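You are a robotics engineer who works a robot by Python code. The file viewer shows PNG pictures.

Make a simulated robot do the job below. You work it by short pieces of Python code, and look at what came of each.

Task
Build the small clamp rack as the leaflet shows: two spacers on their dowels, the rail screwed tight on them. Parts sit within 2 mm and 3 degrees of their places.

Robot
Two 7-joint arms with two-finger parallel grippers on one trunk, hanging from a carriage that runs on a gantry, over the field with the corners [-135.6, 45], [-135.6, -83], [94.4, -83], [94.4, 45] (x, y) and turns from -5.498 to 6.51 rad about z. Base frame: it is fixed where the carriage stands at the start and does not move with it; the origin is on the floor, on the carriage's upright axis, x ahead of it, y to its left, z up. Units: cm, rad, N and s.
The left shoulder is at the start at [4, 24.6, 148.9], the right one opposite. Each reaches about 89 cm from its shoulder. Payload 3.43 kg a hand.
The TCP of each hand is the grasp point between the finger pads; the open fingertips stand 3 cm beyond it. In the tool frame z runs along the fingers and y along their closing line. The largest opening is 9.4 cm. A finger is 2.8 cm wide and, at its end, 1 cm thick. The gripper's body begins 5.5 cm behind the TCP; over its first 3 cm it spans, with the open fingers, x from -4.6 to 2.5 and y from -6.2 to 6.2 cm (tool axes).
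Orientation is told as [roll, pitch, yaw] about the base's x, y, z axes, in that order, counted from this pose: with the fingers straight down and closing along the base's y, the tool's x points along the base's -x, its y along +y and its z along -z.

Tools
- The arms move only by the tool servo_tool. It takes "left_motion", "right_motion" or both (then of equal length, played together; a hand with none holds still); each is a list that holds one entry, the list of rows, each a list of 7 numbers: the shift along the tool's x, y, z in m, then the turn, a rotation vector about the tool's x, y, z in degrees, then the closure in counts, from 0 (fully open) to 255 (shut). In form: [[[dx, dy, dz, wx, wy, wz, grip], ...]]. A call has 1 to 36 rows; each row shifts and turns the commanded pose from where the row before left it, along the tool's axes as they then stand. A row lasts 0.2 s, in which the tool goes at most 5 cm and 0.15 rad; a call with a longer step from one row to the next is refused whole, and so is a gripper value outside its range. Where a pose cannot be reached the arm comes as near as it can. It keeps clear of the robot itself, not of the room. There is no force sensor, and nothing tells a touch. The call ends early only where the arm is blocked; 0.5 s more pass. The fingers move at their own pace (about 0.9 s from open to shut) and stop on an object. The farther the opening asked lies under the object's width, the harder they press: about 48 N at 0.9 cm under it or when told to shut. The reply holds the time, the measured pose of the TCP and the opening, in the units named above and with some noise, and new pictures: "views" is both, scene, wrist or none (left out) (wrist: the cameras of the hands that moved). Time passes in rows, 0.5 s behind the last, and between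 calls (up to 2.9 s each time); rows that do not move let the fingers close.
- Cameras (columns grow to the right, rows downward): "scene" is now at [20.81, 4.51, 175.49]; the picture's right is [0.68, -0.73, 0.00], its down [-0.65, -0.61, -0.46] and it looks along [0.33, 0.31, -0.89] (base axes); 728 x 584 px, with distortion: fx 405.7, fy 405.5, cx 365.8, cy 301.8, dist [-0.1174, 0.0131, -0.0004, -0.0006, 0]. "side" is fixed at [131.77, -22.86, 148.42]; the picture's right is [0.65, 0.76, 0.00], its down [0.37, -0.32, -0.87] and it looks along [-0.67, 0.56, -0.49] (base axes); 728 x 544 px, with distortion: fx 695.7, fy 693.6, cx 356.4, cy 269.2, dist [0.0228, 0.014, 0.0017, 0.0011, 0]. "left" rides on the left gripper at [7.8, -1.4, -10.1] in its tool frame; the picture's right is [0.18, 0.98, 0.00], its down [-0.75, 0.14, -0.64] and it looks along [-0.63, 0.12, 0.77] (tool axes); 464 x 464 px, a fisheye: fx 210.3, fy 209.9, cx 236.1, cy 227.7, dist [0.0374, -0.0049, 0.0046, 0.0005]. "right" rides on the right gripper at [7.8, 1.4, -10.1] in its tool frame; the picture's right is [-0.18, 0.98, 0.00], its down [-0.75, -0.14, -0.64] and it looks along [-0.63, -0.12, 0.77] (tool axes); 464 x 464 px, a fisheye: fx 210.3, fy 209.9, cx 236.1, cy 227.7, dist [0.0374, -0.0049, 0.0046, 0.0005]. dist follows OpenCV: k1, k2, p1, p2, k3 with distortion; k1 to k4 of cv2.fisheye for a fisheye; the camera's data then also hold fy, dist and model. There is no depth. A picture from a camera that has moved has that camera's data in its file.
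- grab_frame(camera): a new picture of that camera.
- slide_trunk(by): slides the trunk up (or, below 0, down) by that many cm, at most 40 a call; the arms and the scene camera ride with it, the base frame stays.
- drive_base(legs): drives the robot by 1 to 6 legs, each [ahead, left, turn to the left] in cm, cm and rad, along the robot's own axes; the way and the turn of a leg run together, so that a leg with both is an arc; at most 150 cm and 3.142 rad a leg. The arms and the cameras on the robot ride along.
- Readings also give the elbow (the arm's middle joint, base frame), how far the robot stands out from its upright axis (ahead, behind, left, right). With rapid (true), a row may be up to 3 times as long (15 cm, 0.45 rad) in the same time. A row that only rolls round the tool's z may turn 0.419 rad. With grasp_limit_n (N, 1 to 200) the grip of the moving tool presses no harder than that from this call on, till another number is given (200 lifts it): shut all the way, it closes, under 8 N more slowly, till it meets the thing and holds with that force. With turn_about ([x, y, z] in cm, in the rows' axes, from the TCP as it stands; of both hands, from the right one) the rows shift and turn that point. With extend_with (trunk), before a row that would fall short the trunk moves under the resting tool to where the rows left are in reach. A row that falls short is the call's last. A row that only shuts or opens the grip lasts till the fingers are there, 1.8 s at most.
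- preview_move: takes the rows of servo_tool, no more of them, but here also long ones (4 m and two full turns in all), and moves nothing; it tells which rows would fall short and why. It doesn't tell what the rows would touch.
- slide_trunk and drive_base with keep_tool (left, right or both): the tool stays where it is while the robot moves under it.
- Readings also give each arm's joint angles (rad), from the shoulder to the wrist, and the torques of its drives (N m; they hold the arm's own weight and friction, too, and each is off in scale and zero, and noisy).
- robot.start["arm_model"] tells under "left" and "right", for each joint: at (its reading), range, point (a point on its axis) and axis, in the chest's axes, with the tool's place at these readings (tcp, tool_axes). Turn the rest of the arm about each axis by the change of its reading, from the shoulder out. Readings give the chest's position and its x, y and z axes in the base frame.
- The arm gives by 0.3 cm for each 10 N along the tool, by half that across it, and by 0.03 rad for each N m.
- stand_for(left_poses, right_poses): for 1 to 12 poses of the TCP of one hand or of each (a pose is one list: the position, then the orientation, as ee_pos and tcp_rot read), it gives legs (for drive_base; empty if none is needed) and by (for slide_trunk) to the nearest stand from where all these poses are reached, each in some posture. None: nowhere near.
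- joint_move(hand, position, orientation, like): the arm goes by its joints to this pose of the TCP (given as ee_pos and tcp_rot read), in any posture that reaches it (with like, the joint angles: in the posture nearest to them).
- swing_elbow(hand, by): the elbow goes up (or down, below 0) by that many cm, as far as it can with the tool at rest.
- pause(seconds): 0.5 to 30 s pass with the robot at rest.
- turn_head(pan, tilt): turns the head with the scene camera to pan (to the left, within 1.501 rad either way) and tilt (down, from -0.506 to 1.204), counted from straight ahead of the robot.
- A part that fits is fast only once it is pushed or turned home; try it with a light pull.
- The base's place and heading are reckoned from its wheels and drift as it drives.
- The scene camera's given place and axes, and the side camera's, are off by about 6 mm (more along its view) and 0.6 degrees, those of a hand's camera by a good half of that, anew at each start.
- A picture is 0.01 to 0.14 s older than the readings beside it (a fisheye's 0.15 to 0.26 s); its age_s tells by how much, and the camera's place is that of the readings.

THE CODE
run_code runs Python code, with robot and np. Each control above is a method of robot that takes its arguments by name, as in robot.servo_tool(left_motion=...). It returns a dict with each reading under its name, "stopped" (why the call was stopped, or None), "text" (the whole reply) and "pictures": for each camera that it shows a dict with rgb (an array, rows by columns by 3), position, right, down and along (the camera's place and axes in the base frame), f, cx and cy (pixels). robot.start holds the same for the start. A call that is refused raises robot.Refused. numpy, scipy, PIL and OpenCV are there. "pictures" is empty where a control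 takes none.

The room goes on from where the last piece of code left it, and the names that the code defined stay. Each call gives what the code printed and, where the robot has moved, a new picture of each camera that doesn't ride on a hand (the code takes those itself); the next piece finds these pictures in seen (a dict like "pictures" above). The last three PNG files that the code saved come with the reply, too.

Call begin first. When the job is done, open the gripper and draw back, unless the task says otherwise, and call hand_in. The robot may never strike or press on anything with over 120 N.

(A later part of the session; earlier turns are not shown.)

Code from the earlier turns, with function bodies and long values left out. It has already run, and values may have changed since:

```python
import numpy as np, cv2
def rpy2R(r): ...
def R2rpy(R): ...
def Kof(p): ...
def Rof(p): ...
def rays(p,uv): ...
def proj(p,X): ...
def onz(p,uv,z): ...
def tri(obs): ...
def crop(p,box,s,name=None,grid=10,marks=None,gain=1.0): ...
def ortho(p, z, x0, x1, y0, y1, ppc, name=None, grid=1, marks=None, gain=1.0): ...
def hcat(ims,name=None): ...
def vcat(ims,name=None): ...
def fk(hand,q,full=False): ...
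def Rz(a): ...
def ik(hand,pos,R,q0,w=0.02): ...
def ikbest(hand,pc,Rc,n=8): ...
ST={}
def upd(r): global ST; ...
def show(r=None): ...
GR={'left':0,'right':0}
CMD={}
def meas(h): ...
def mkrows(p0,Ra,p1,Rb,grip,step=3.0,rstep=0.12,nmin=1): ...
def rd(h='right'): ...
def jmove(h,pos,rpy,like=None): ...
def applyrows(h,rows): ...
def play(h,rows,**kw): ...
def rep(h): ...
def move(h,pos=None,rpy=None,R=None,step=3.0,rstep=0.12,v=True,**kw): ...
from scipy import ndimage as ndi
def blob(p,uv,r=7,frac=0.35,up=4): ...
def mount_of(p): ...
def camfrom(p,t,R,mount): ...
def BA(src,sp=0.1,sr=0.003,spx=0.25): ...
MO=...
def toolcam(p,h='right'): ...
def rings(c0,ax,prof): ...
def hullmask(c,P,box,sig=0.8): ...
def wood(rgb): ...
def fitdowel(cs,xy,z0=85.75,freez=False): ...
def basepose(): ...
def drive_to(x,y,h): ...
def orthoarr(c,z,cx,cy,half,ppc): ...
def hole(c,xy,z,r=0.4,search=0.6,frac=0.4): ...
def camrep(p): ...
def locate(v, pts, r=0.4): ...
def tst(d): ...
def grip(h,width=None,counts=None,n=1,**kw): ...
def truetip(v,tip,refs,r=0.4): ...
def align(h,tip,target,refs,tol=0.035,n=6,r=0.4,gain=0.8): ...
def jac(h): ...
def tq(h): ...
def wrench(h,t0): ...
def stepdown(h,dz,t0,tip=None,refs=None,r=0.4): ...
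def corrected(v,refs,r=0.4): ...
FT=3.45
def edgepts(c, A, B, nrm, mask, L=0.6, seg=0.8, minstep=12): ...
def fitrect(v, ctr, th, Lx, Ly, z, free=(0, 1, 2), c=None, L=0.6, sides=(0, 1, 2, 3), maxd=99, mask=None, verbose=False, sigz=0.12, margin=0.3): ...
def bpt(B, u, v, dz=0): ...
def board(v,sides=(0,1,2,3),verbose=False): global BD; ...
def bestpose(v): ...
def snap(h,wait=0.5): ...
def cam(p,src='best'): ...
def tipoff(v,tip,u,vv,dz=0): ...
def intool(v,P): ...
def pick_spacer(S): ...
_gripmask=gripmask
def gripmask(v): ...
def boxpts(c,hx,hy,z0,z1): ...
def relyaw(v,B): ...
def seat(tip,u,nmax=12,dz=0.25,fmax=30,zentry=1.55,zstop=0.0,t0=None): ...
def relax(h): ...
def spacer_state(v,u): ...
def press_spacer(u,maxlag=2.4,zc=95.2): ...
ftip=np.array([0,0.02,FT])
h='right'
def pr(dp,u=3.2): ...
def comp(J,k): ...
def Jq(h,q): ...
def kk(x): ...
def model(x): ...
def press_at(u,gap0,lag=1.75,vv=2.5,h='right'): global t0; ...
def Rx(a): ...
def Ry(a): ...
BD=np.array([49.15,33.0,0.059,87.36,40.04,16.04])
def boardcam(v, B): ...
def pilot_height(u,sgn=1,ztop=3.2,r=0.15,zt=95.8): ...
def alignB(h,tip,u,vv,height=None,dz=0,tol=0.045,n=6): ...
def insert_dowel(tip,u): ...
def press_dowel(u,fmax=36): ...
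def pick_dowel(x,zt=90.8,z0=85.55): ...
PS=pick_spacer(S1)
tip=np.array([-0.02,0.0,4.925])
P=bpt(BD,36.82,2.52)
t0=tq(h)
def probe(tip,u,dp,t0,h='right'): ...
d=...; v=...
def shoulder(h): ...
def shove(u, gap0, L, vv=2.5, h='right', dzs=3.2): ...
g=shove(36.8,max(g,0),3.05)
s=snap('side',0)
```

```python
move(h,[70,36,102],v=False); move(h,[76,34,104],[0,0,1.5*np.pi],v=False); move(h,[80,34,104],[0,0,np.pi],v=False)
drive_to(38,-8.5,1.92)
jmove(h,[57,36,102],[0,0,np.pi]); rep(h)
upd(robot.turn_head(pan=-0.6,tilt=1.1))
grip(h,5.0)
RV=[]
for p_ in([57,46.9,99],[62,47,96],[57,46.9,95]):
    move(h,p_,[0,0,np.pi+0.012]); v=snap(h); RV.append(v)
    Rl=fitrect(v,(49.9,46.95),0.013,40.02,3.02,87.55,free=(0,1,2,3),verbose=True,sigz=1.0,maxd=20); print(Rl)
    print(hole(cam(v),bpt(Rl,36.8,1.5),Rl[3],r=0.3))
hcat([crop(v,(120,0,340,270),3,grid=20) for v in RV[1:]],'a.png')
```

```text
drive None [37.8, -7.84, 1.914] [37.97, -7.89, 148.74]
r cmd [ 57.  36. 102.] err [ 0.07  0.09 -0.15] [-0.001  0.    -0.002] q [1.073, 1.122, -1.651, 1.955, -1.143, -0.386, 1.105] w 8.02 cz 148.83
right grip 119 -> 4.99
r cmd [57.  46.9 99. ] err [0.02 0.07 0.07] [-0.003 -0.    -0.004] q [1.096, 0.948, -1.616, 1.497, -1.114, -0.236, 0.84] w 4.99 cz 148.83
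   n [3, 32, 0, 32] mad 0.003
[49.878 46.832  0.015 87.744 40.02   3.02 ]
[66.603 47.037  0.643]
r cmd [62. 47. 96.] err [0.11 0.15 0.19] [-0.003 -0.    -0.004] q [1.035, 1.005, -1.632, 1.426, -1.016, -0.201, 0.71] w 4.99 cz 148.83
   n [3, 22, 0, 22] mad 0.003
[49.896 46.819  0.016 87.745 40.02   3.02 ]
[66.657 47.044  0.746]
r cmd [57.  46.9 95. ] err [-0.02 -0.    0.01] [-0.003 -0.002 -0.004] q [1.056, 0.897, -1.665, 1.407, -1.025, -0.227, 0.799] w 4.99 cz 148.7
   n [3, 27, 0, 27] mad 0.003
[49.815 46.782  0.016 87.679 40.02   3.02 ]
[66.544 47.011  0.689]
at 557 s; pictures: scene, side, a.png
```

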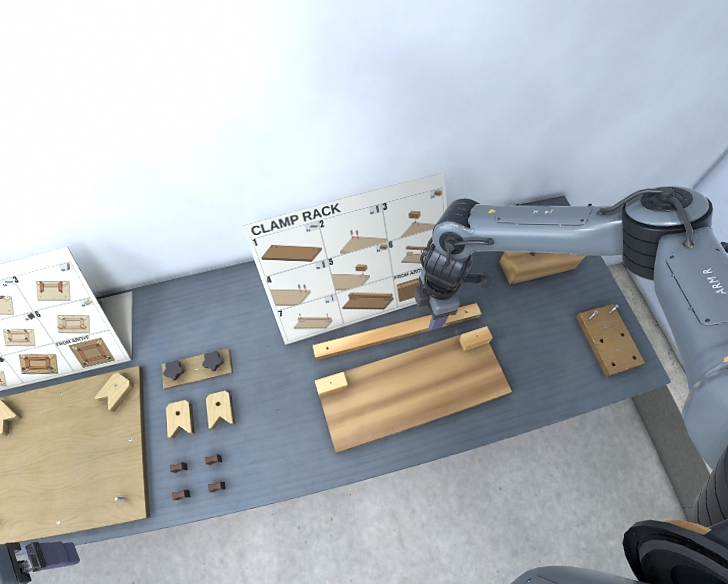

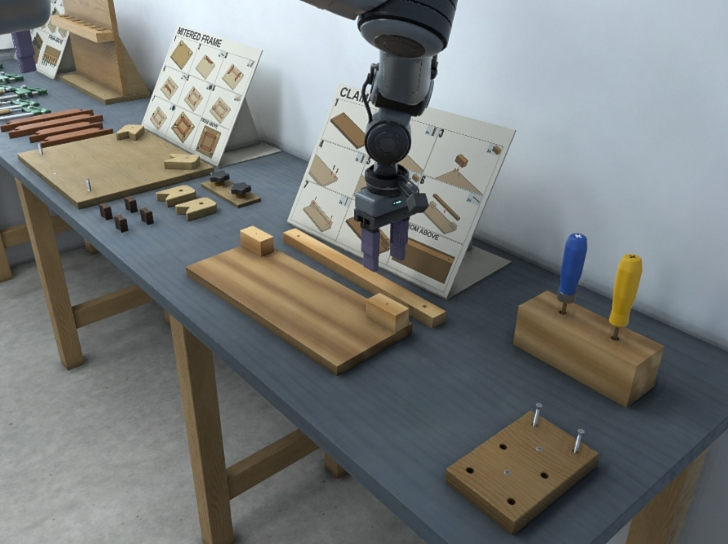

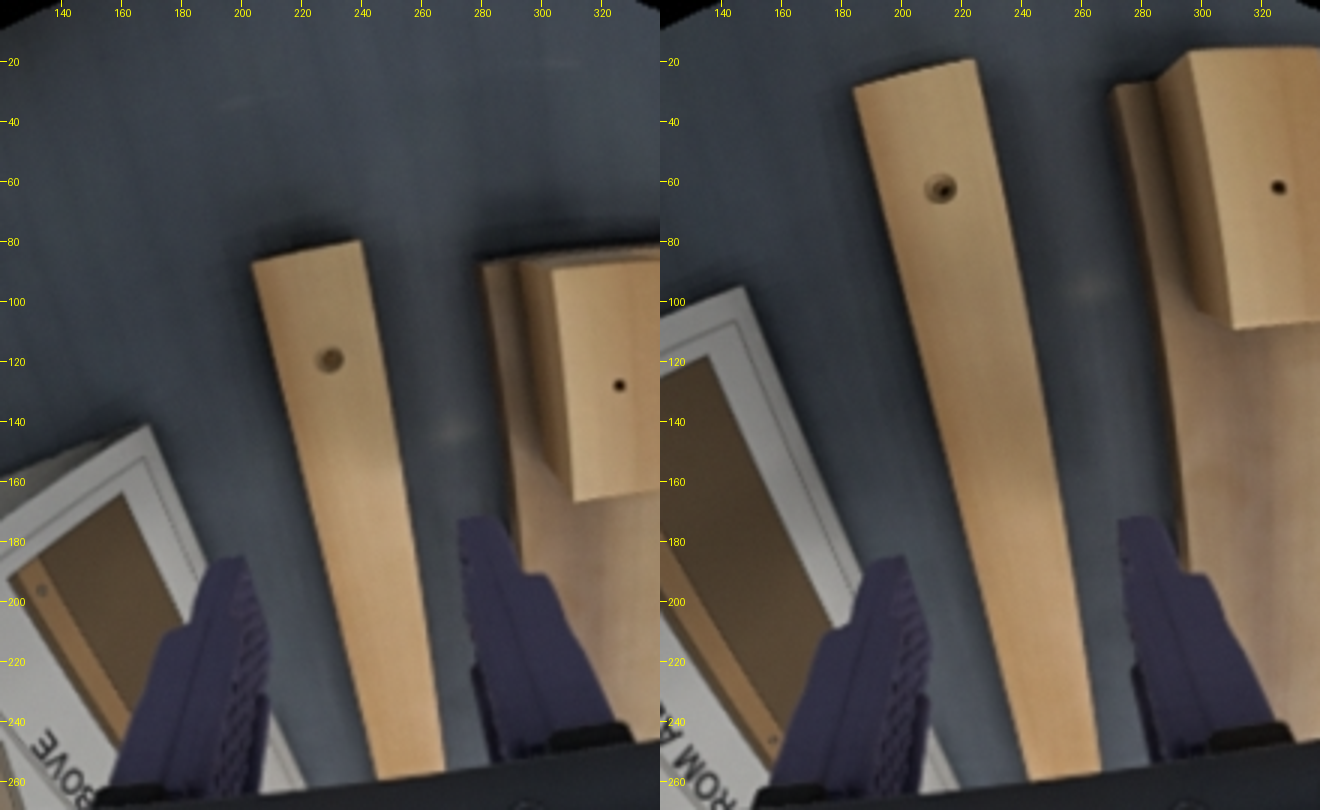

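```python
Rl=np.array([49.85,46.8,0.016,87.72,40.02,3.02])
G=bpt(Rl,27.2,1.51)
move(h,[G[0],G[1],93],[0,0,np.pi+0.016],v=False)
move(h,[G[0],G[1],89.55],step=1.5)
for i in range(3):
    v2=snap(h); R2=fitrect(v2,Rl[:2],Rl[2],40.02,3.02,87.72,free=(0,1,2,3),verbose=True,sigz=0.3,maxd=20); it=intool(v2,bpt(R2,27.2,1.51)); print(R2,it,relyaw(v2,R2))
    if abs(it[1]-0.01)<0.08: break
    move(h,CMD[h][0]+CMD[h][1]@np.array([0,it[1]-0.01,0])*0.8,v=False)
grip(h,3.7); grip(h,counts=255); v3=snap(h)
move(h,CMD[h][0]+[0,0,2.0],step=0.7); v4=snap(h)
s=snap('side',0)
hcat([crop(v,(150,0,320,270),3,grid=20) for v in (v2,v3,v4)],'a.png')
```

```text
r cmd [57.039 46.915 89.55 ] err [-0.089  0.065 -0.01 ] [-0.002  0.001  0.002] q [0.974, 0.799, -1.686, 1.223, -0.916, -0.199, 0.71] w 4.99 cz 148.7
   n [0, 15, 0, 13] mad 0.001
[49.85  46.763  0.013 87.675 40.02   3.02 ] [0.066 0.079 1.951] 0.003601226011769043
right grip 155 -> 3.69
right grip 255 -> 2.95
r cmd [57.039 46.915 91.55 ] err [-0.199 -0.045 -0.06 ] [-0.002 -0.003  0.001] q [0.998, 0.836, -1.669, 1.295, -0.958, -0.222, 0.74] w 2.95 cz 148.7
at 562 s; pictures: scene, side, a.png
```

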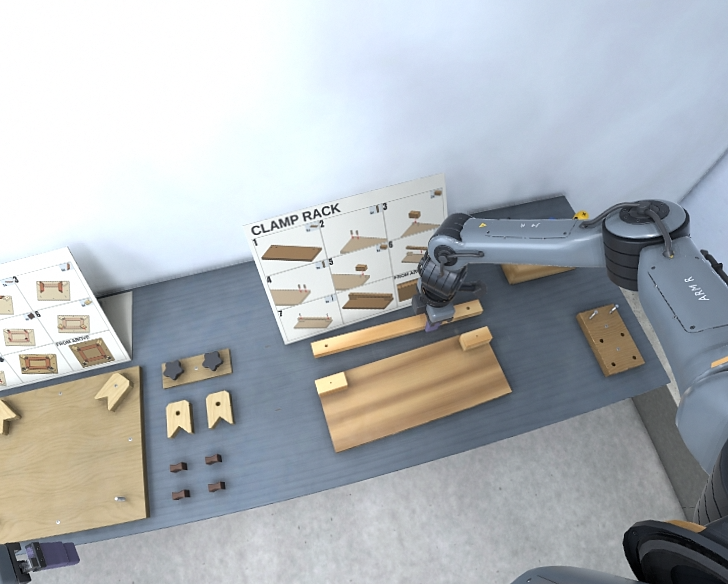

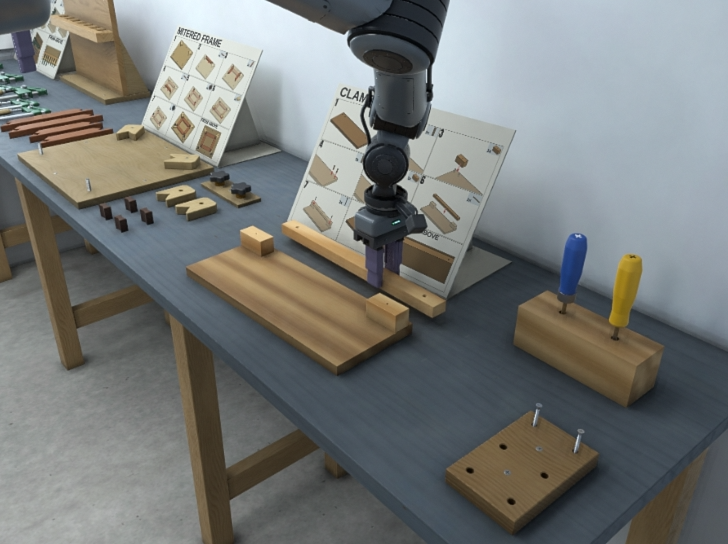

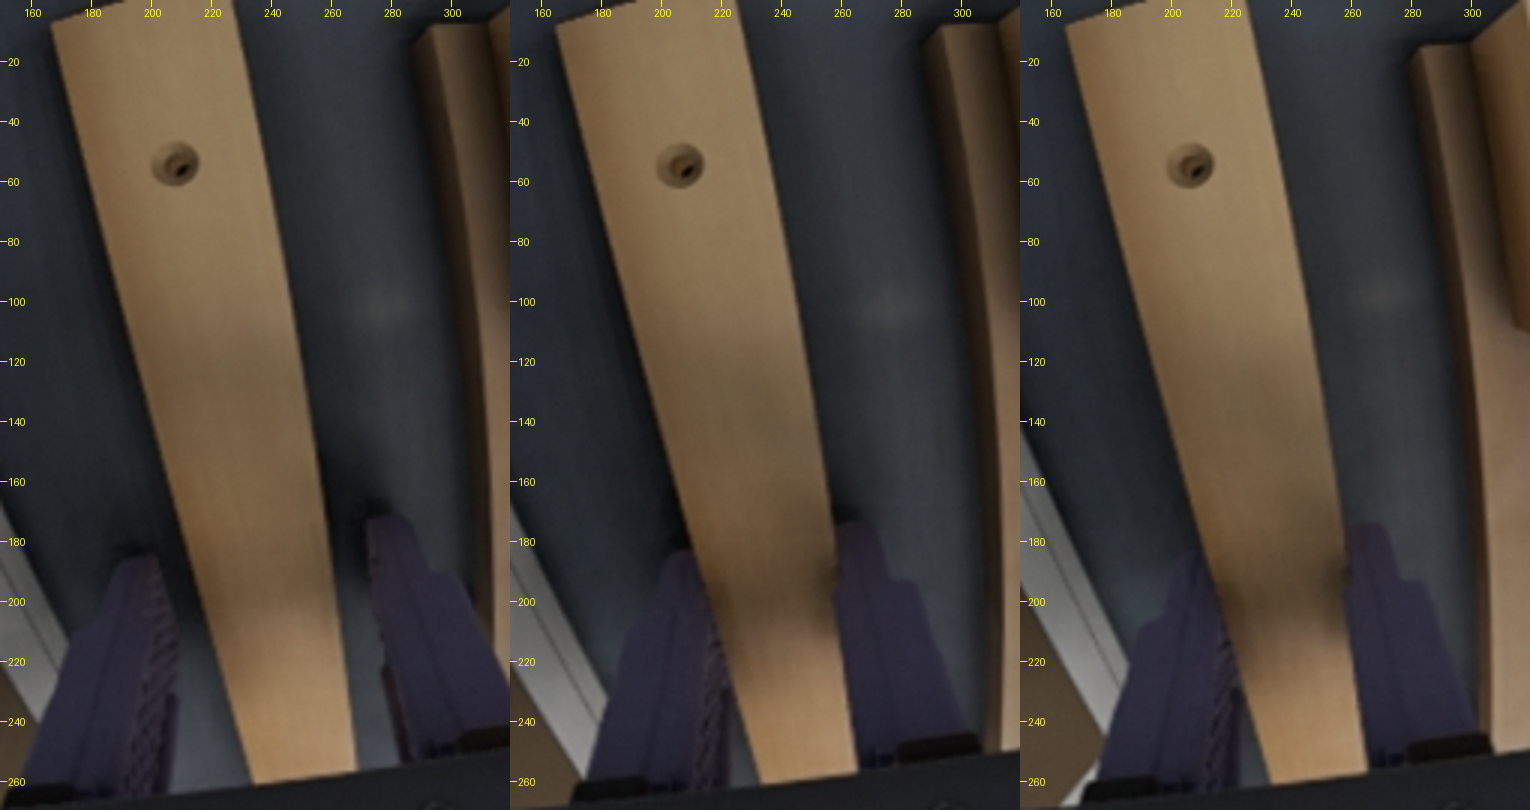

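```python
def circ(c,xy,z,r0=0.45,dr=0.13,search=0.35):
    a,X,Y=orthoarr(c,z,xy[0],xy[1],r0+search+0.3,50); g=ndi.gaussian_filter(a[...,:2].mean(2),1.5)
    gy,gx=np.gradient(g); th=np.linspace(0,2*np.pi,48,endpoint=False); n=(g.shape[0]-1)/2
    def score(p):
        xs=n+50*(p[0]+p[2]*np.cos(th)); ys=n+50*(p[1]+p[2]*np.sin(th))
        v=ndi.map_coordinates(gx,[ys,xs],order=1)*np.cos(th)+ndi.map_coordinates(gy,[ys,xs],order=1)*np.sin(th)
        return np.sqrt(np.abs(v)+0.02).mean()
    best=max(((score((x,y,r0)),x,y) for x in np.arange(-search,search+.01,0.025) for y in np.arange(-search,search+.01,0.025)))
    from scipy.optimize import minimize
    s=minimize(lambda p:-score(p)+max(0,abs(p[2]-r0)-dr)*10,[best[1],best[2],r0],method='Nelder-Mead',options=dict(xatol=1e-3,fatol=1e-4,initial_simplex=np.array([best[1],best[2],r0])+np.vstack([np.zeros(3),0.02*np.eye(3)])))
    return np.array([xy[0]+s.x[0],xy[1]+s.x[1],2*s.x[2]])
def rail_inhand(v):
    z0=v['best'][0][2]-1.92
    Rr=fitrect(v,v['best'][0][:2]+v['best'][1][:2,0]*-7.2,np.arctan2(v['best'][1][1,0],v['best'][1][0,0]),40.02,3.02,z0,free=(1,2,3),sides=(1,3),verbose=True,sigz=0.3,maxd=20)
    P=bpt(Rr,36.8,1.51); q=circ(cam(v),P,Rr[3]); return intool(v,np.r_[q[:2],Rr[3]]),intool(v,P),-relyaw(v,Rr),q[2]
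for v in(v2,v3,v4): print(rail_inhand(v))
move(h,CMD[h][0]+[0,0,6.0],step=1.5); v5=snap(h); print(rail_inhand(v5))
```

```text
n [0, 15, 0, 14] mad 0.002
(array([9.587, 0.118, 1.947]), array([9.59 , 0.113, 1.947]), np.float64(-0.0035897888808176237), np.float64(0.8185677220551761))
   n [0, 12, 0, 11] mad 0.001
(array([9.58 , 0.027, 1.95 ]), array([9.591, 0.023, 1.95 ]), np.float64(-0.0015491420709174974), np.float64(0.8184198752035272))
   n [0, 12, 0, 11] mad 0.000
(array([9.582, 0.027, 1.965]), array([9.587, 0.022, 1.965]), np.float64(-0.00146822032000693), np.float64(0.8179349607676789))
r cmd [57.039 46.915 97.55 ] err [-0.009 -0.125 -0.03 ] [-0.004 -0.002  0.001] q [1.094, 0.932, -1.648, 1.475, -1.082, -0.232, 0.826] w 2.95 cz 148.47
   n [0, 12, 0, 11] mad 0.001
(array([9.586, 0.02 , 1.995]), array([9.587, 0.019, 1.995]), np.float64(-0.0016607938178543336), np.float64(0.8255787580328586))
at 564 s; pictures: scene, side
```

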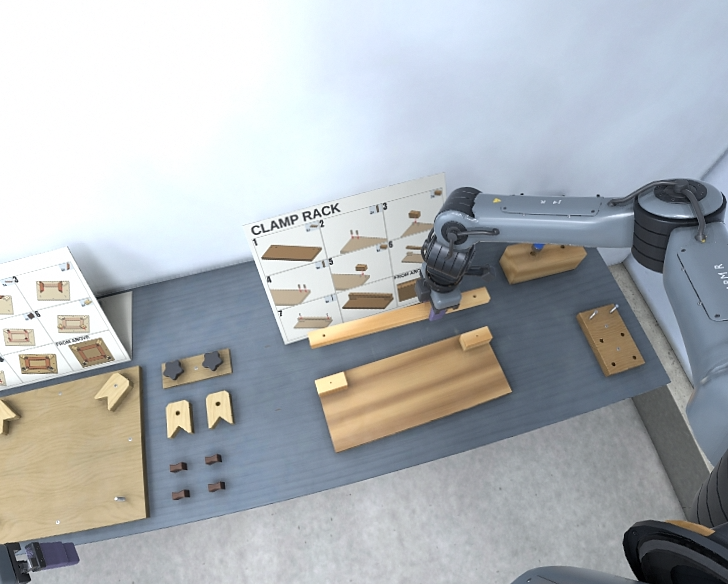

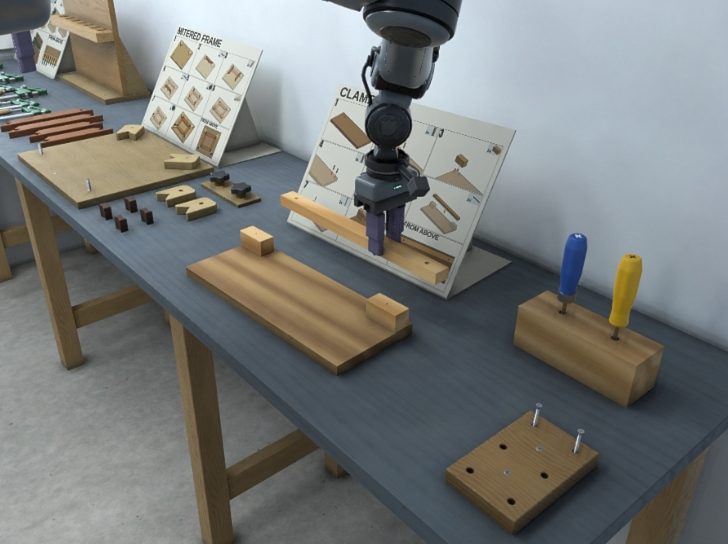

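```python
HELD=[boxpts((6.0,0.02),7.2,1.6,1.9,4.2),boxpts((-4,0.02),4,1.6,1.9,4.2)]
def gripmask(v):
    m=_gripmask(v).astype(np.uint8); c=toolcam(v,v['hand'])
    for P in HELD: cv2.fillConvexPoly(m,cv2.convexHull(proj(c,P).astype(np.float32)).astype(np.int32),1)
    return m>0
RH=np.array([9.585,0.025,4.16]); LH=np.array([-24.015,-0.025,4.16])
BD[:2]=[49.35,33.0]
P=bpt(BD,27.22,2.52)
move(h,[P[0],P[1]-1.5,97.5],[0,0,np.pi+BD[2]],step=1.5); move(h,[P[0],P[1]-1.5,95.6],step=1.0); v=snap(h)
B=board(v,verbose=True); print(B); zb=B[3]-v['best'][0][2]+CMD[h][0][2]; print('board z in cmd terms',zb)
crop(v,(100,0,464,270),3,'a.png',grid=20)
```

```text
r cmd [56.218 37.409 97.5  ] err [ 0.062 -0.179 -0.03 ] [ 0.    -0.002 -0.006] q [1.016, 1.04, -1.677, 1.806, -1.045, -0.396, 0.969] w 2.92 cz 148.78
r cmd [56.218 37.409 95.6  ] err [ 0.032 -0.139 -0.12 ] [ 0.    -0.002 -0.004] q [0.983, 1.012, -1.686, 1.752, -0.998, -0.401, 0.932] w 2.92 cz 148.78
   n [7, 15, 0, 26] mad 0.003
[49.191 33.141  0.059 87.314 40.04  16.04 ]
board z in cmd terms 87.42338981969543
at 567 s; pictures: scene, side, a.png
```

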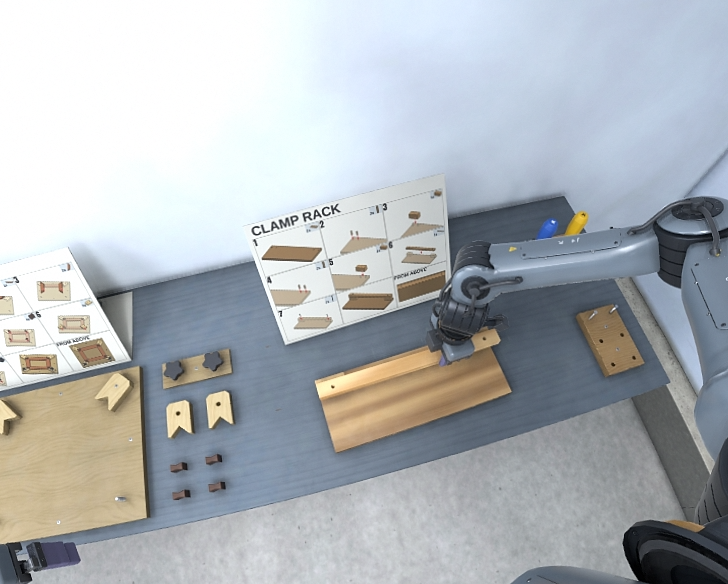

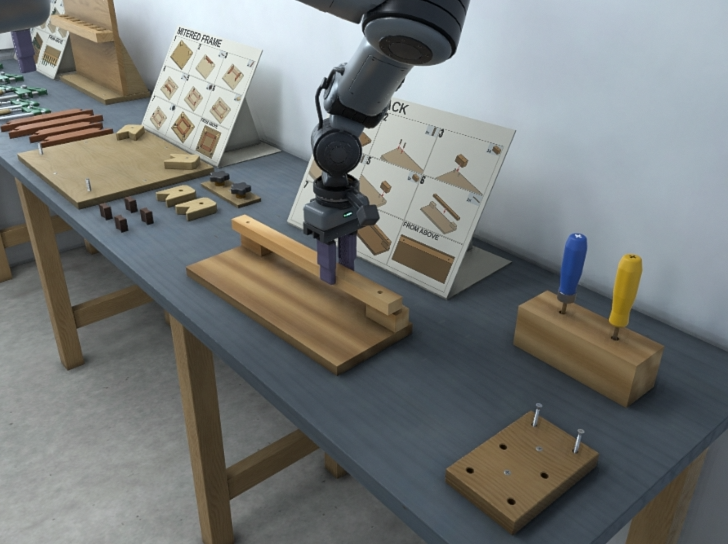

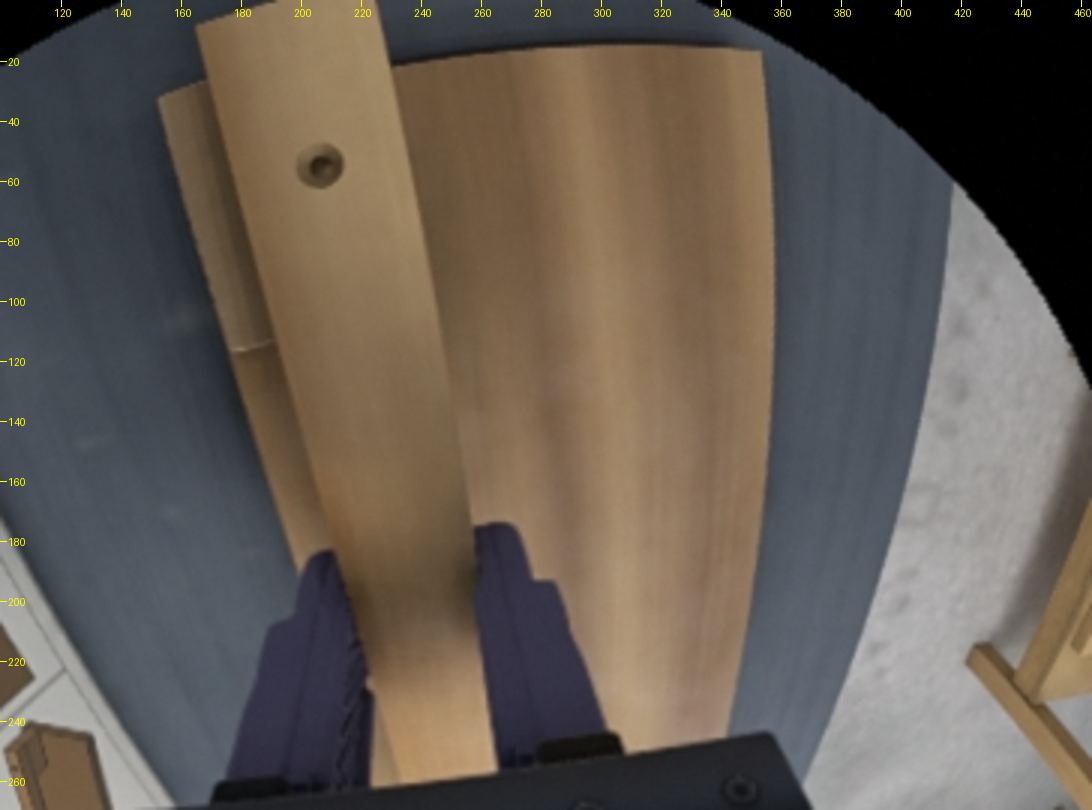

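```python
def railoff(v):
    global BD
    B=fitrect(v,BD[:2],BD[2],40.04,16.04,87.34,free=(0,1,2),maxd=22,sides=(0,3)); BD=B; t,R=v['best']
    return t+R@RH-bpt(B,36.82,2.52,3.2),t+R@LH-bpt(B,3.2,2.52,3.2)
def railalign(height,n=7,tol=0.05):
    for i in range(n):
        v=snap(h); a,b=railoff(v); dth=(a[1]-b[1])/33.6; mid=a+(b-a)*9.585/33.6
        print('  R',a,'L',b,'dth %.4f'%dth); ez=mid[2]-height
        if max(np.hypot(*a[:2]),np.hypot(*b[:2])*0.7)<tol and abs(ez)<0.15: break
        g=0.6 if np.hypot(*mid[:2])<0.15 else 0.9
        if i<n-1: move(h,CMD[h][0]-np.r_[g*mid[:2],ez if abs(ez)>0.1 else 0],R=Rz(-0.7*dth)@CMD[h][1],v=False,step=1.0)
    return v
move(h,CMD[h][0]+[0,1.6,0],v=False,step=1.0)
v=railalign(0.5); t0=tq(h)
s=snap('side',0); hcat([crop(s,(225,205,285,265),12,gain=1.2),crop(s,(355,275,415,335),12,gain=1.2)],'a.png')
```

```text
R [ 0.084 -0.209  0.778] L [ 0.094 -0.038  0.748] dth -0.0051
  R [-0.074  0.01   0.57 ] L [-0.048 -0.094  0.568] dth 0.0031
  R [0.052 0.038 0.587] L [ 0.077 -0.054  0.586] dth 0.0027
  R [-0.05   0.071  0.535] L [-0.023 -0.048  0.524] dth 0.0036
  R [ 0.    -0.019  0.515] L [0.007 0.215 0.482] dth -0.0070
  R [-0.04   0.034  0.461] L [-0.012 -0.108  0.515] dth 0.0042
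  R [0.042 0.074 0.486] L [ 0.07  -0.063  0.538] dth 0.0041
at 575 s; pictures: scene, side, a.png
```

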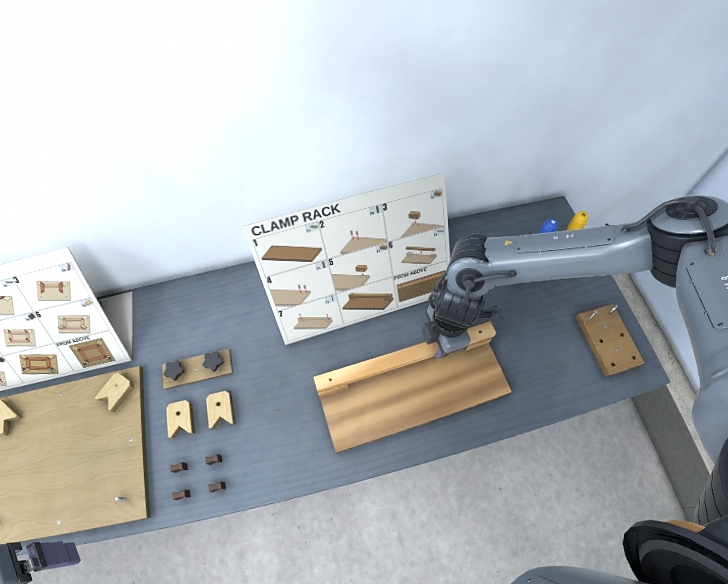

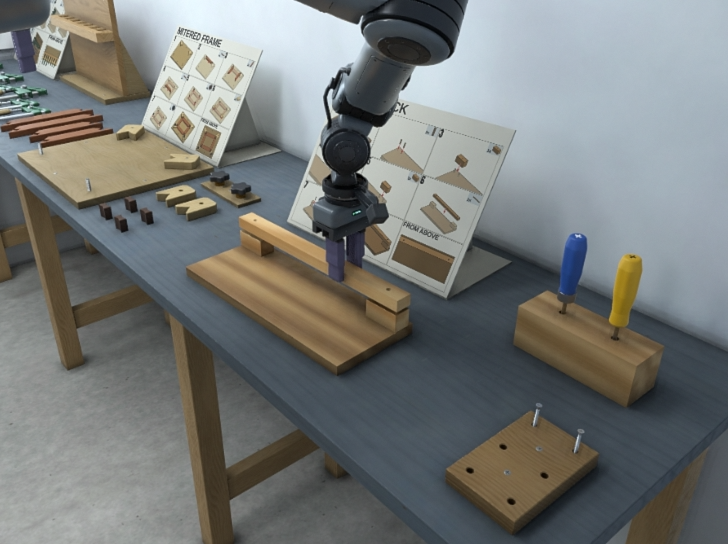

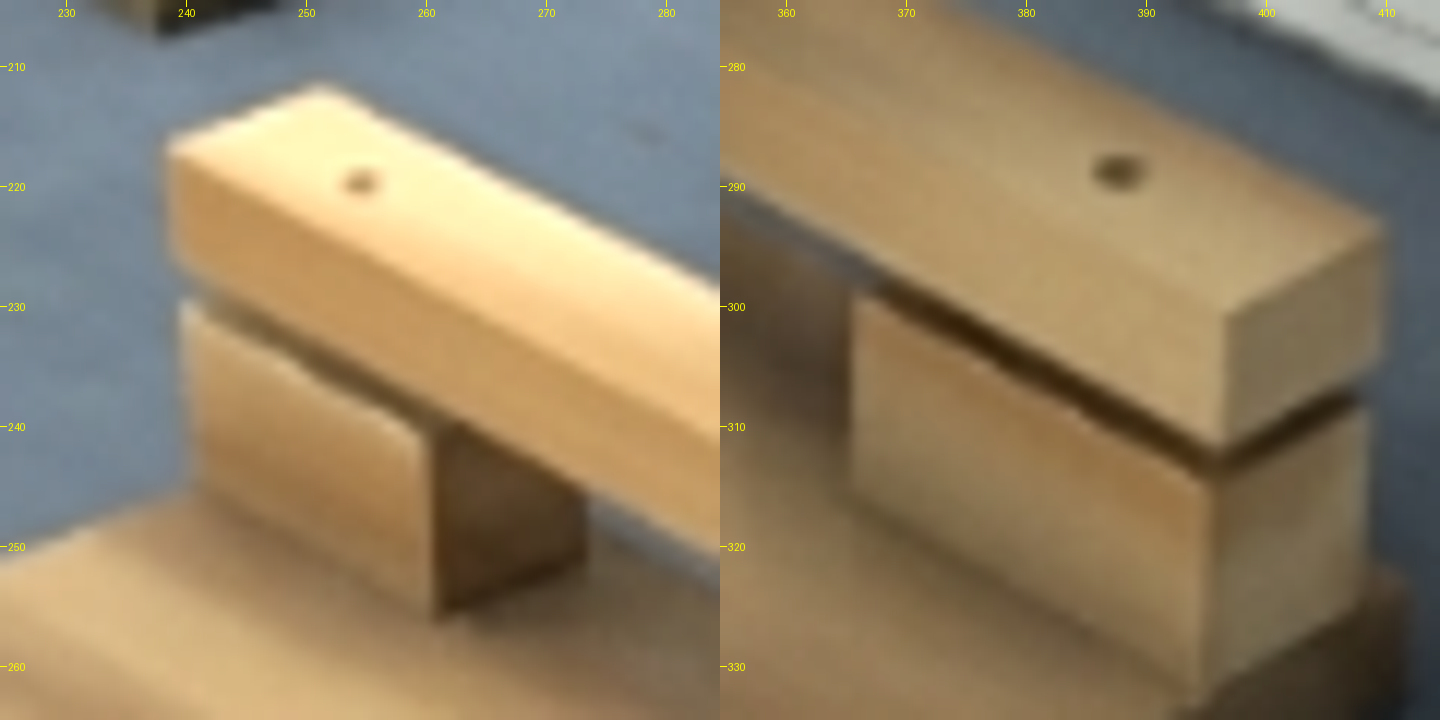

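```python
a,b=railoff(v)
for i in range(5):
    dth=(a[1]-b[1])/33.6; mid=a+(b-a)*9.585/33.6
    move(h,CMD[h][0]-np.r_[0.4*mid[:2],0.17],R=Rz(-0.3*dth)@CMD[h][1],v=False); v=snap(h); a,b=railoff(v)
    w=wrench(h,t0); lag=v['best'][0][2]-CMD[h][0][2]
    print('  R',a,'L',b,'F',np.round(w[:3],1),'lag %.2f'%lag)
    if a[2]<0.08 and (w[2]<-2.5 or lag>0.12): break
s=snap('side',0); hcat([crop(s,(225,205,285,265),12,gain=1.2),crop(s,(355,275,415,335),12,gain=1.2)],'a.png')
```

```text
R [ 0.066 -0.034  0.347] L [0.076 0.141 0.36 ] F [ 0.1  0.2 -0.1] lag -0.11
  R [ 0.083 -0.048  0.189] L [0.091 0.15  0.22 ] F [ 0.7 -0.4 -0. ] lag -0.09
  R [0.019 0.001 0.   ] L [ 0.045 -0.087 -0.016] F [ 0.1  0.5 -0.6] lag -0.12
  R [ 0.021  0.02  -0.107] L [ 0.046 -0.072 -0.125] F [ 0.3 -0.2 -0.5] lag -0.06
  R [-0.015  0.08  -0.075] L [ 0.009  0.014 -0.107] F [ 1.   0.3 -5.2] lag 0.14
at 580 s; pictures: scene, side, a.png
```

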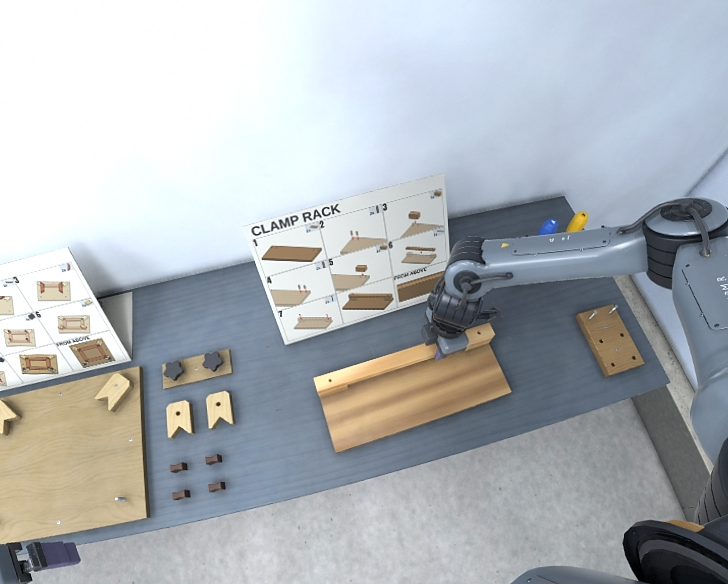

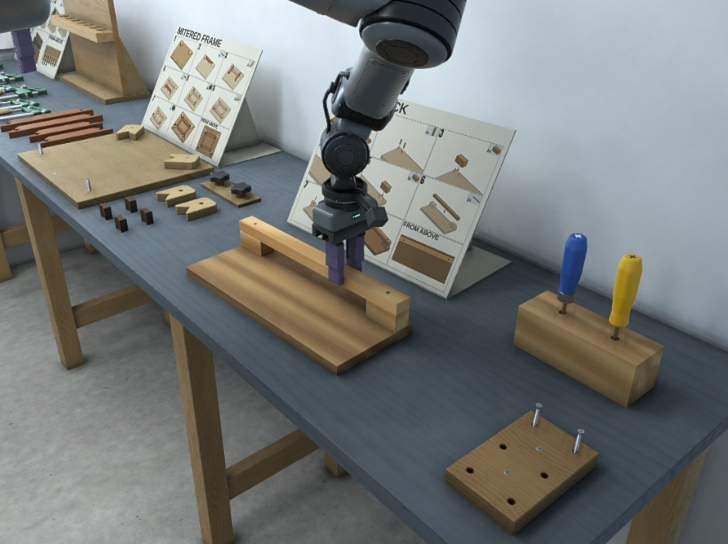

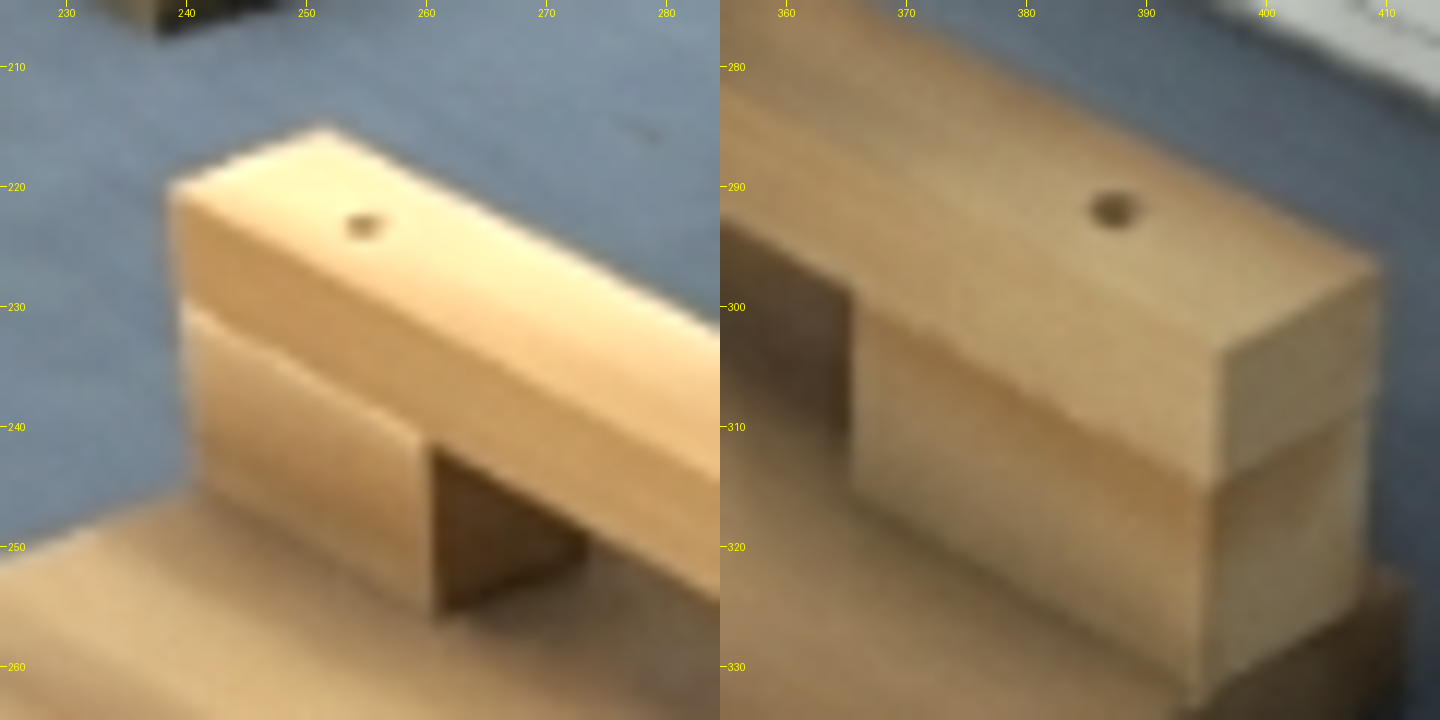

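```python
move(h,CMD[h][0]+[0,0,0.08],v=False)
grip(h,3.6); grip(h,6.0); HELD=[]
move(h,CMD[h][0]+[0,0,4.5],step=1.5,v=False); grip(h,9.0)
def lookdown(u,zt=98.5,yaw=np.pi):
    P=bpt(BD,u+0.02,2.52); R=rpy2R([0,0,yaw+BD[2]]); off=R@MO[h][0]
    move(h,[P[0]-off[0],P[1]-off[1],zt],R=R,v=False); v=snap(h)
    B=board(v,verbose=True); c=boardcam(v,B); q=circ(c,(u,-2.5),5.4,r0=0.41); print('hole',u,q,'cam',c['position'],'B',B)
    return v,c,q
vr,cr,qr=lookdown(36.8); vl,cl,ql=lookdown(3.2)
hcat([ortho(cl,5.4,1.7,4.7,-4,-1,200,grid=0.5,marks=[(3.2,-2.5)],gain=1.4),ortho(cr,5.4,35.3,38.3,-4,-1,200,grid=0.5,marks=[(36.8,-2.5)],gain=1.4)],'a.png')
```

```text
right grip 157 -> 3.6
right grip 92 -> 6.05
right grip 11 -> 9.01
   n [14, 31, 0, 22] mad 0.006
hole 36.8 [36.746 -2.085  0.835] cam [36.571 -2.273 21.793] B [49.276 32.869  0.057 86.813 40.04  16.04 ]
   n [0, 13, 15, 7] mad 0.002
hole 3.2 [ 3.275 -2.195  0.839] cam [ 3.242 -2.661 21.723] B [49.168 32.681  0.057 86.856 40.04  16.04 ]
at 588 s; pictures: scene, side, a.png
```

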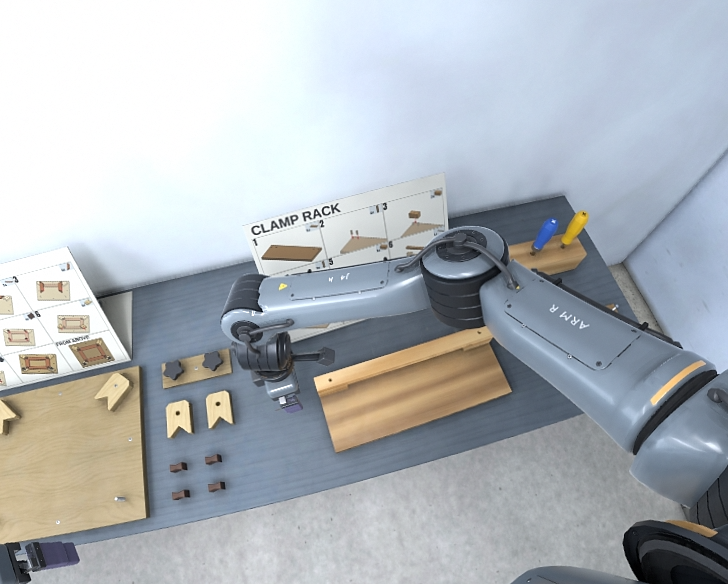

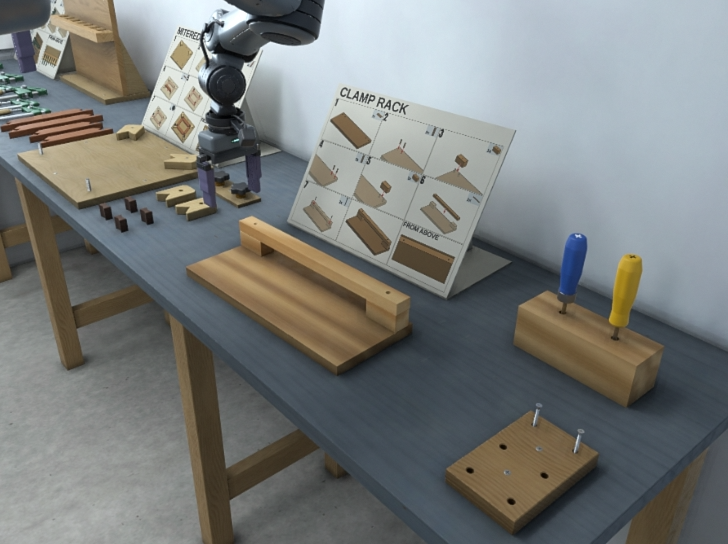

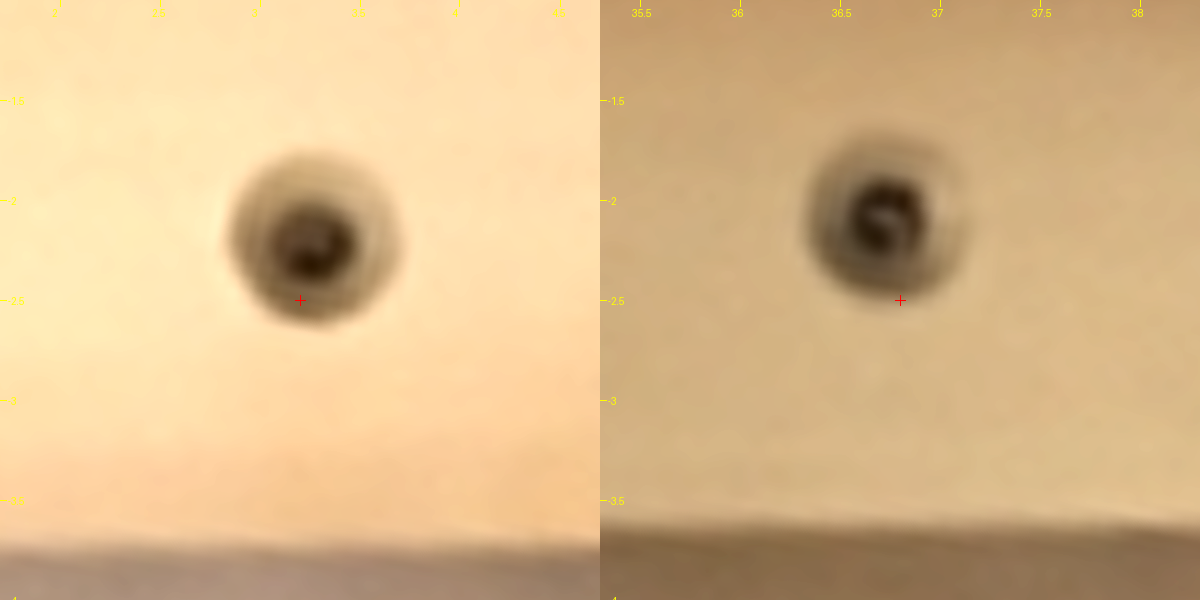

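```python
BD=np.array([49.25,33.08,0.058,87.34,40.04,16.04])
def board(v,sides=(0,2,3),verbose=False):
    global BD
    B=fitrect(v,BD[:2],BD[2],40.04,16.04,87.34,free=(0,1,2),maxd=24,sides=sides,verbose=verbose); BD=B; return B
for v,u in((vr,36.8),(vl,3.2)):
    B=board(v,verbose=True); c=boardcam(v,B); q=circ(c,(u,-2.5),5.4,r0=0.41); print(B,q)
    P=bpt(B,20.02,2.52); Rr=fitrect(v,P[:2],B[2],40.02,3.02,92.74,free=(0,1,2,3),verbose=True,sigz=0.3,maxd=20); print('rail',Rr,Rr[:2]-P[:2],Rr[2]-B[2])
```

```text
n [13, 0, 0, 21] mad 0.005
[49.175 33.205  0.056 87.34  40.04  16.04 ] [36.82  -2.42   0.806]
   n [3, 23, 0, 23] mad 0.003
rail [48.899 38.759  0.057 92.56  40.02   3.02 ] [0.032 0.063] 0.0012590898873655748
   n [0, 0, 14, 7] mad 0.003
[49.223 32.98   0.057 87.34  40.04  16.04 ] [ 3.202 -2.507  0.814]
   n [0, 10, 3, 10] mad 0.002
rail [48.912 38.495  0.058 92.594 40.02   3.02 ] [0.003 0.024] 0.0012216044199281142
at 588 s; pictures: none, as the robot has not moved
```

```python
move(h,[26,37,103],v=False); move(h,[60,34,104],v=False); move(h,[88,37,102],[0,0,np.pi],v=False)
SC=[]
for p_,o in(([88,38,98.5],[0,0,np.pi]),([95,38,98.5],[0,0,np.pi]),([97,35,98.5],[0,0,np.pi-1.0]),([98,40,98.5],[0,0,np.pi/2])):
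    move(h,p_,o); SC.append(snap(h))
ims=[]
for v in SC:
    ims.append(ortho(cam(v),91.8,93,104,34.5,41.5,80,gain=1.3))
vcat([hcat(ims[:2]),hcat(ims[2:])],'a.png')
```

```text
r cmd [88.  38.  98.5] err [-0.05  0.06 -0.05] [-0.003  0.004  0.003] q [1.031, 1.538, -1.855, 1.504, -0.75, 0.038, 0.33] w 9.01 cz 148.88
r cmd [95.  38.  98.5] err [0.13 0.12 0.1 ] [-0.001  0.004  0.003] q [0.983, 1.534, -1.861, 1.297, -0.709, 0.195, 0.199] w 9.01 cz 148.88
r cmd [97.  35.  98.5] err [ 0.03  0.18 -0.1 ] [0.    0.001 0.003] q [0.897, 1.597, -1.845, 1.344, -0.635, 0.202, 1.192] w 9.01 cz 148.87
r cmd [98.  40.  98.5] err [-0.15  0.13 -0.14] [-0.001 -0.001  0.   ] q [0.901, 1.473, -1.777, 1.127, -0.731, 0.276, 1.705] w 9.01 cz 148.88
at 602 s; pictures: scene, side, a.png
```

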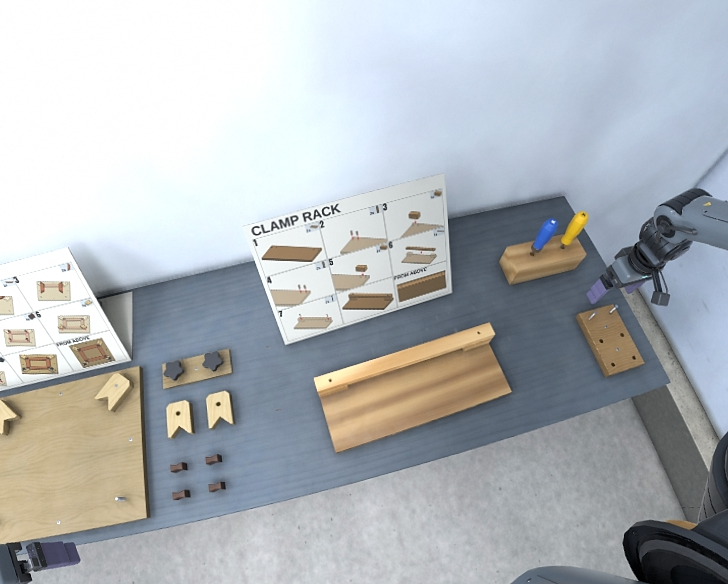

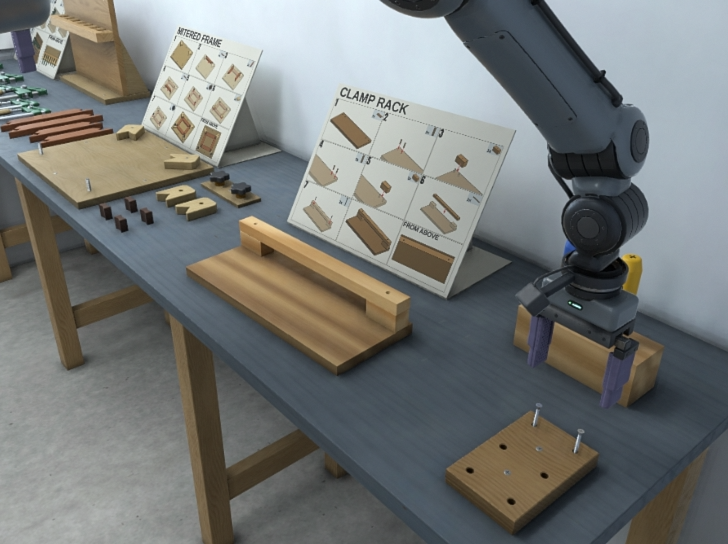

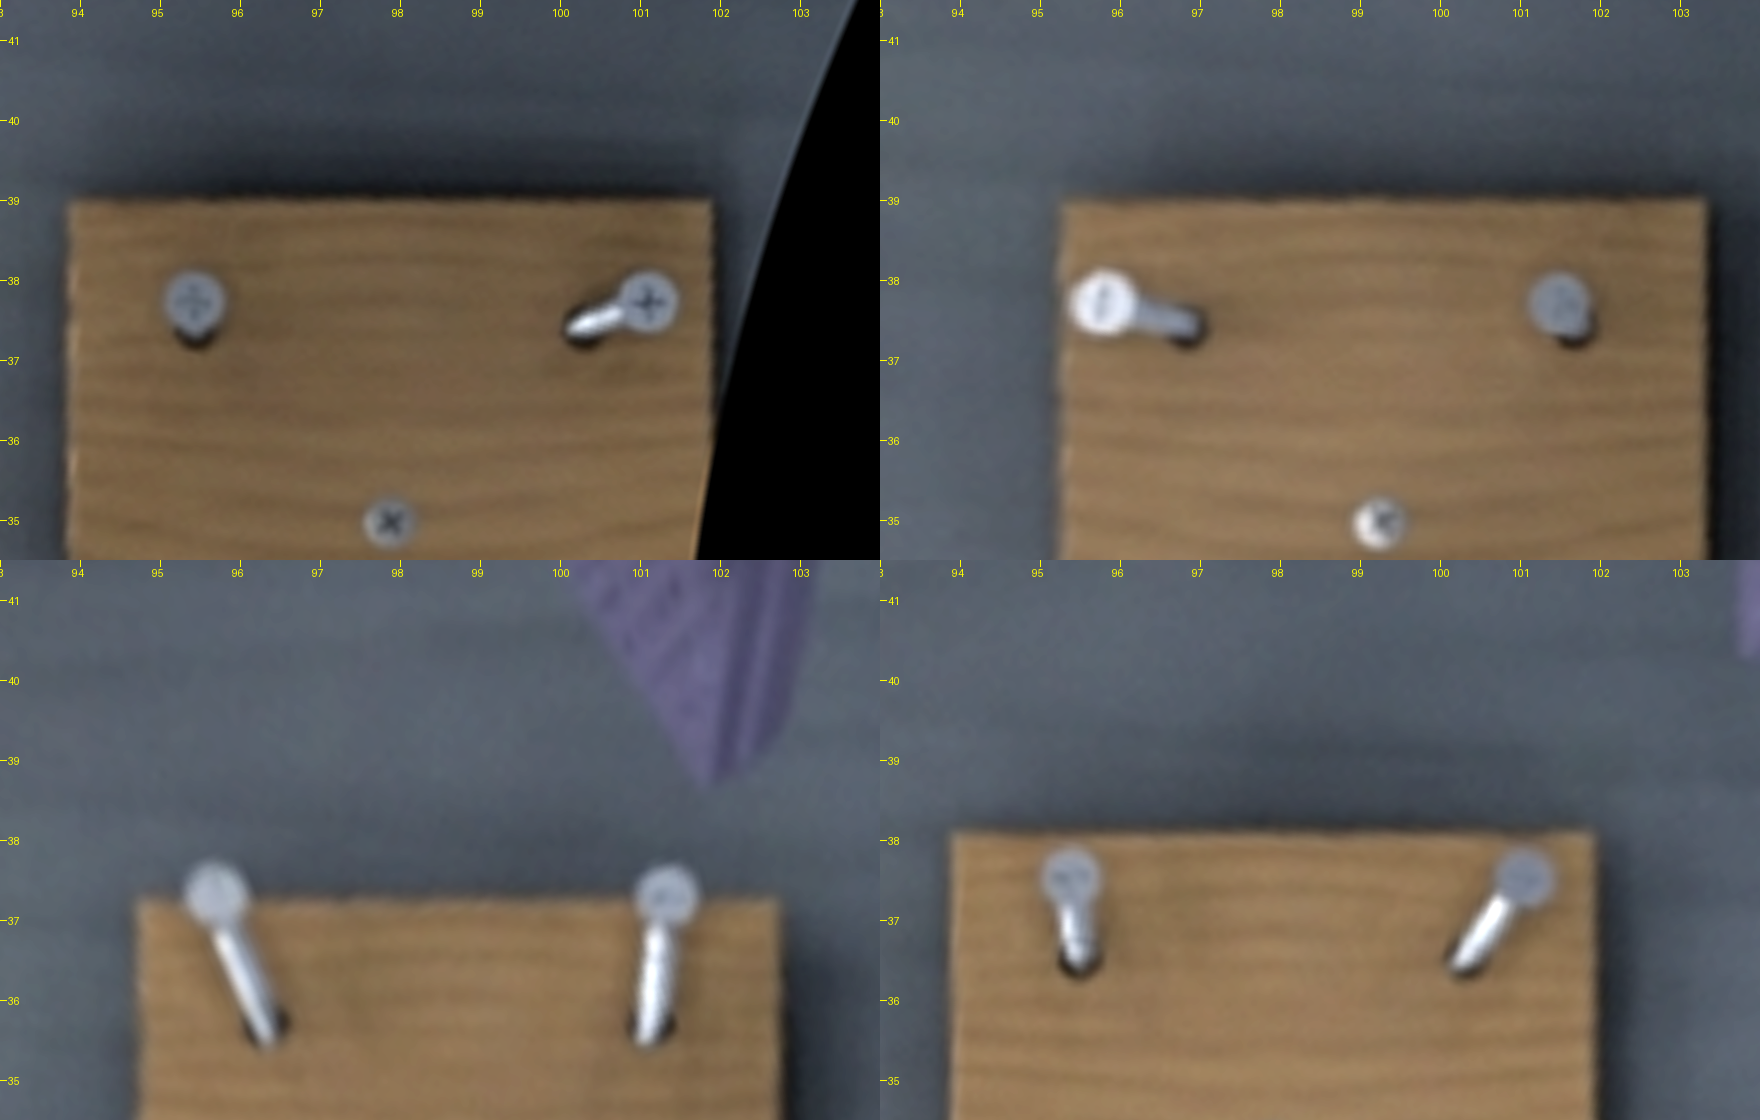

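```python
g1=[(95.44,37.74),(95.8,37.72),(95.7,37.32),(95.4,37.52)]; g2=[(101.1,37.73),(101.5,37.71),(101.35,37.3),(101.05,37.53)]
HD=[]
for g in(g1,g2):
    obs=[(cam(v),proj(cam(v),np.r_[circ(cam(v),q,91.8,r0=0.38,search=0.1)[:2],91.8])[0]) for v,q in zip(SC,g)]
    X,e=tri(obs); HD.append(X); print(X,e)
for v in SC: print(hole(cam(v),(95.3,31.54),87.77,r=0.45),hole(cam(v),(101.3,31.54),87.77,r=0.45))
hcat([ortho(cam(v),87.77,93,104,34.5,41.5,80,gain=1.3) for v in SC[2:]],'a.png')
```

```text
[95.401 37.784 90.928] [0.15, 0.38, 0.74, 0.98]
[101.365  37.789  90.882] [0.15, 0.73, 0.27, 0.9]
[95.313 31.551  0.947] [101.28   31.53    0.933]
[95.339 31.497  0.983] [101.329  31.493   0.956]
[95.341 31.572  0.939] [101.309  31.567   0.909]
[95.223 31.572  0.941] [101.203  31.56    0.922]
at 602 s; pictures: a.png
```

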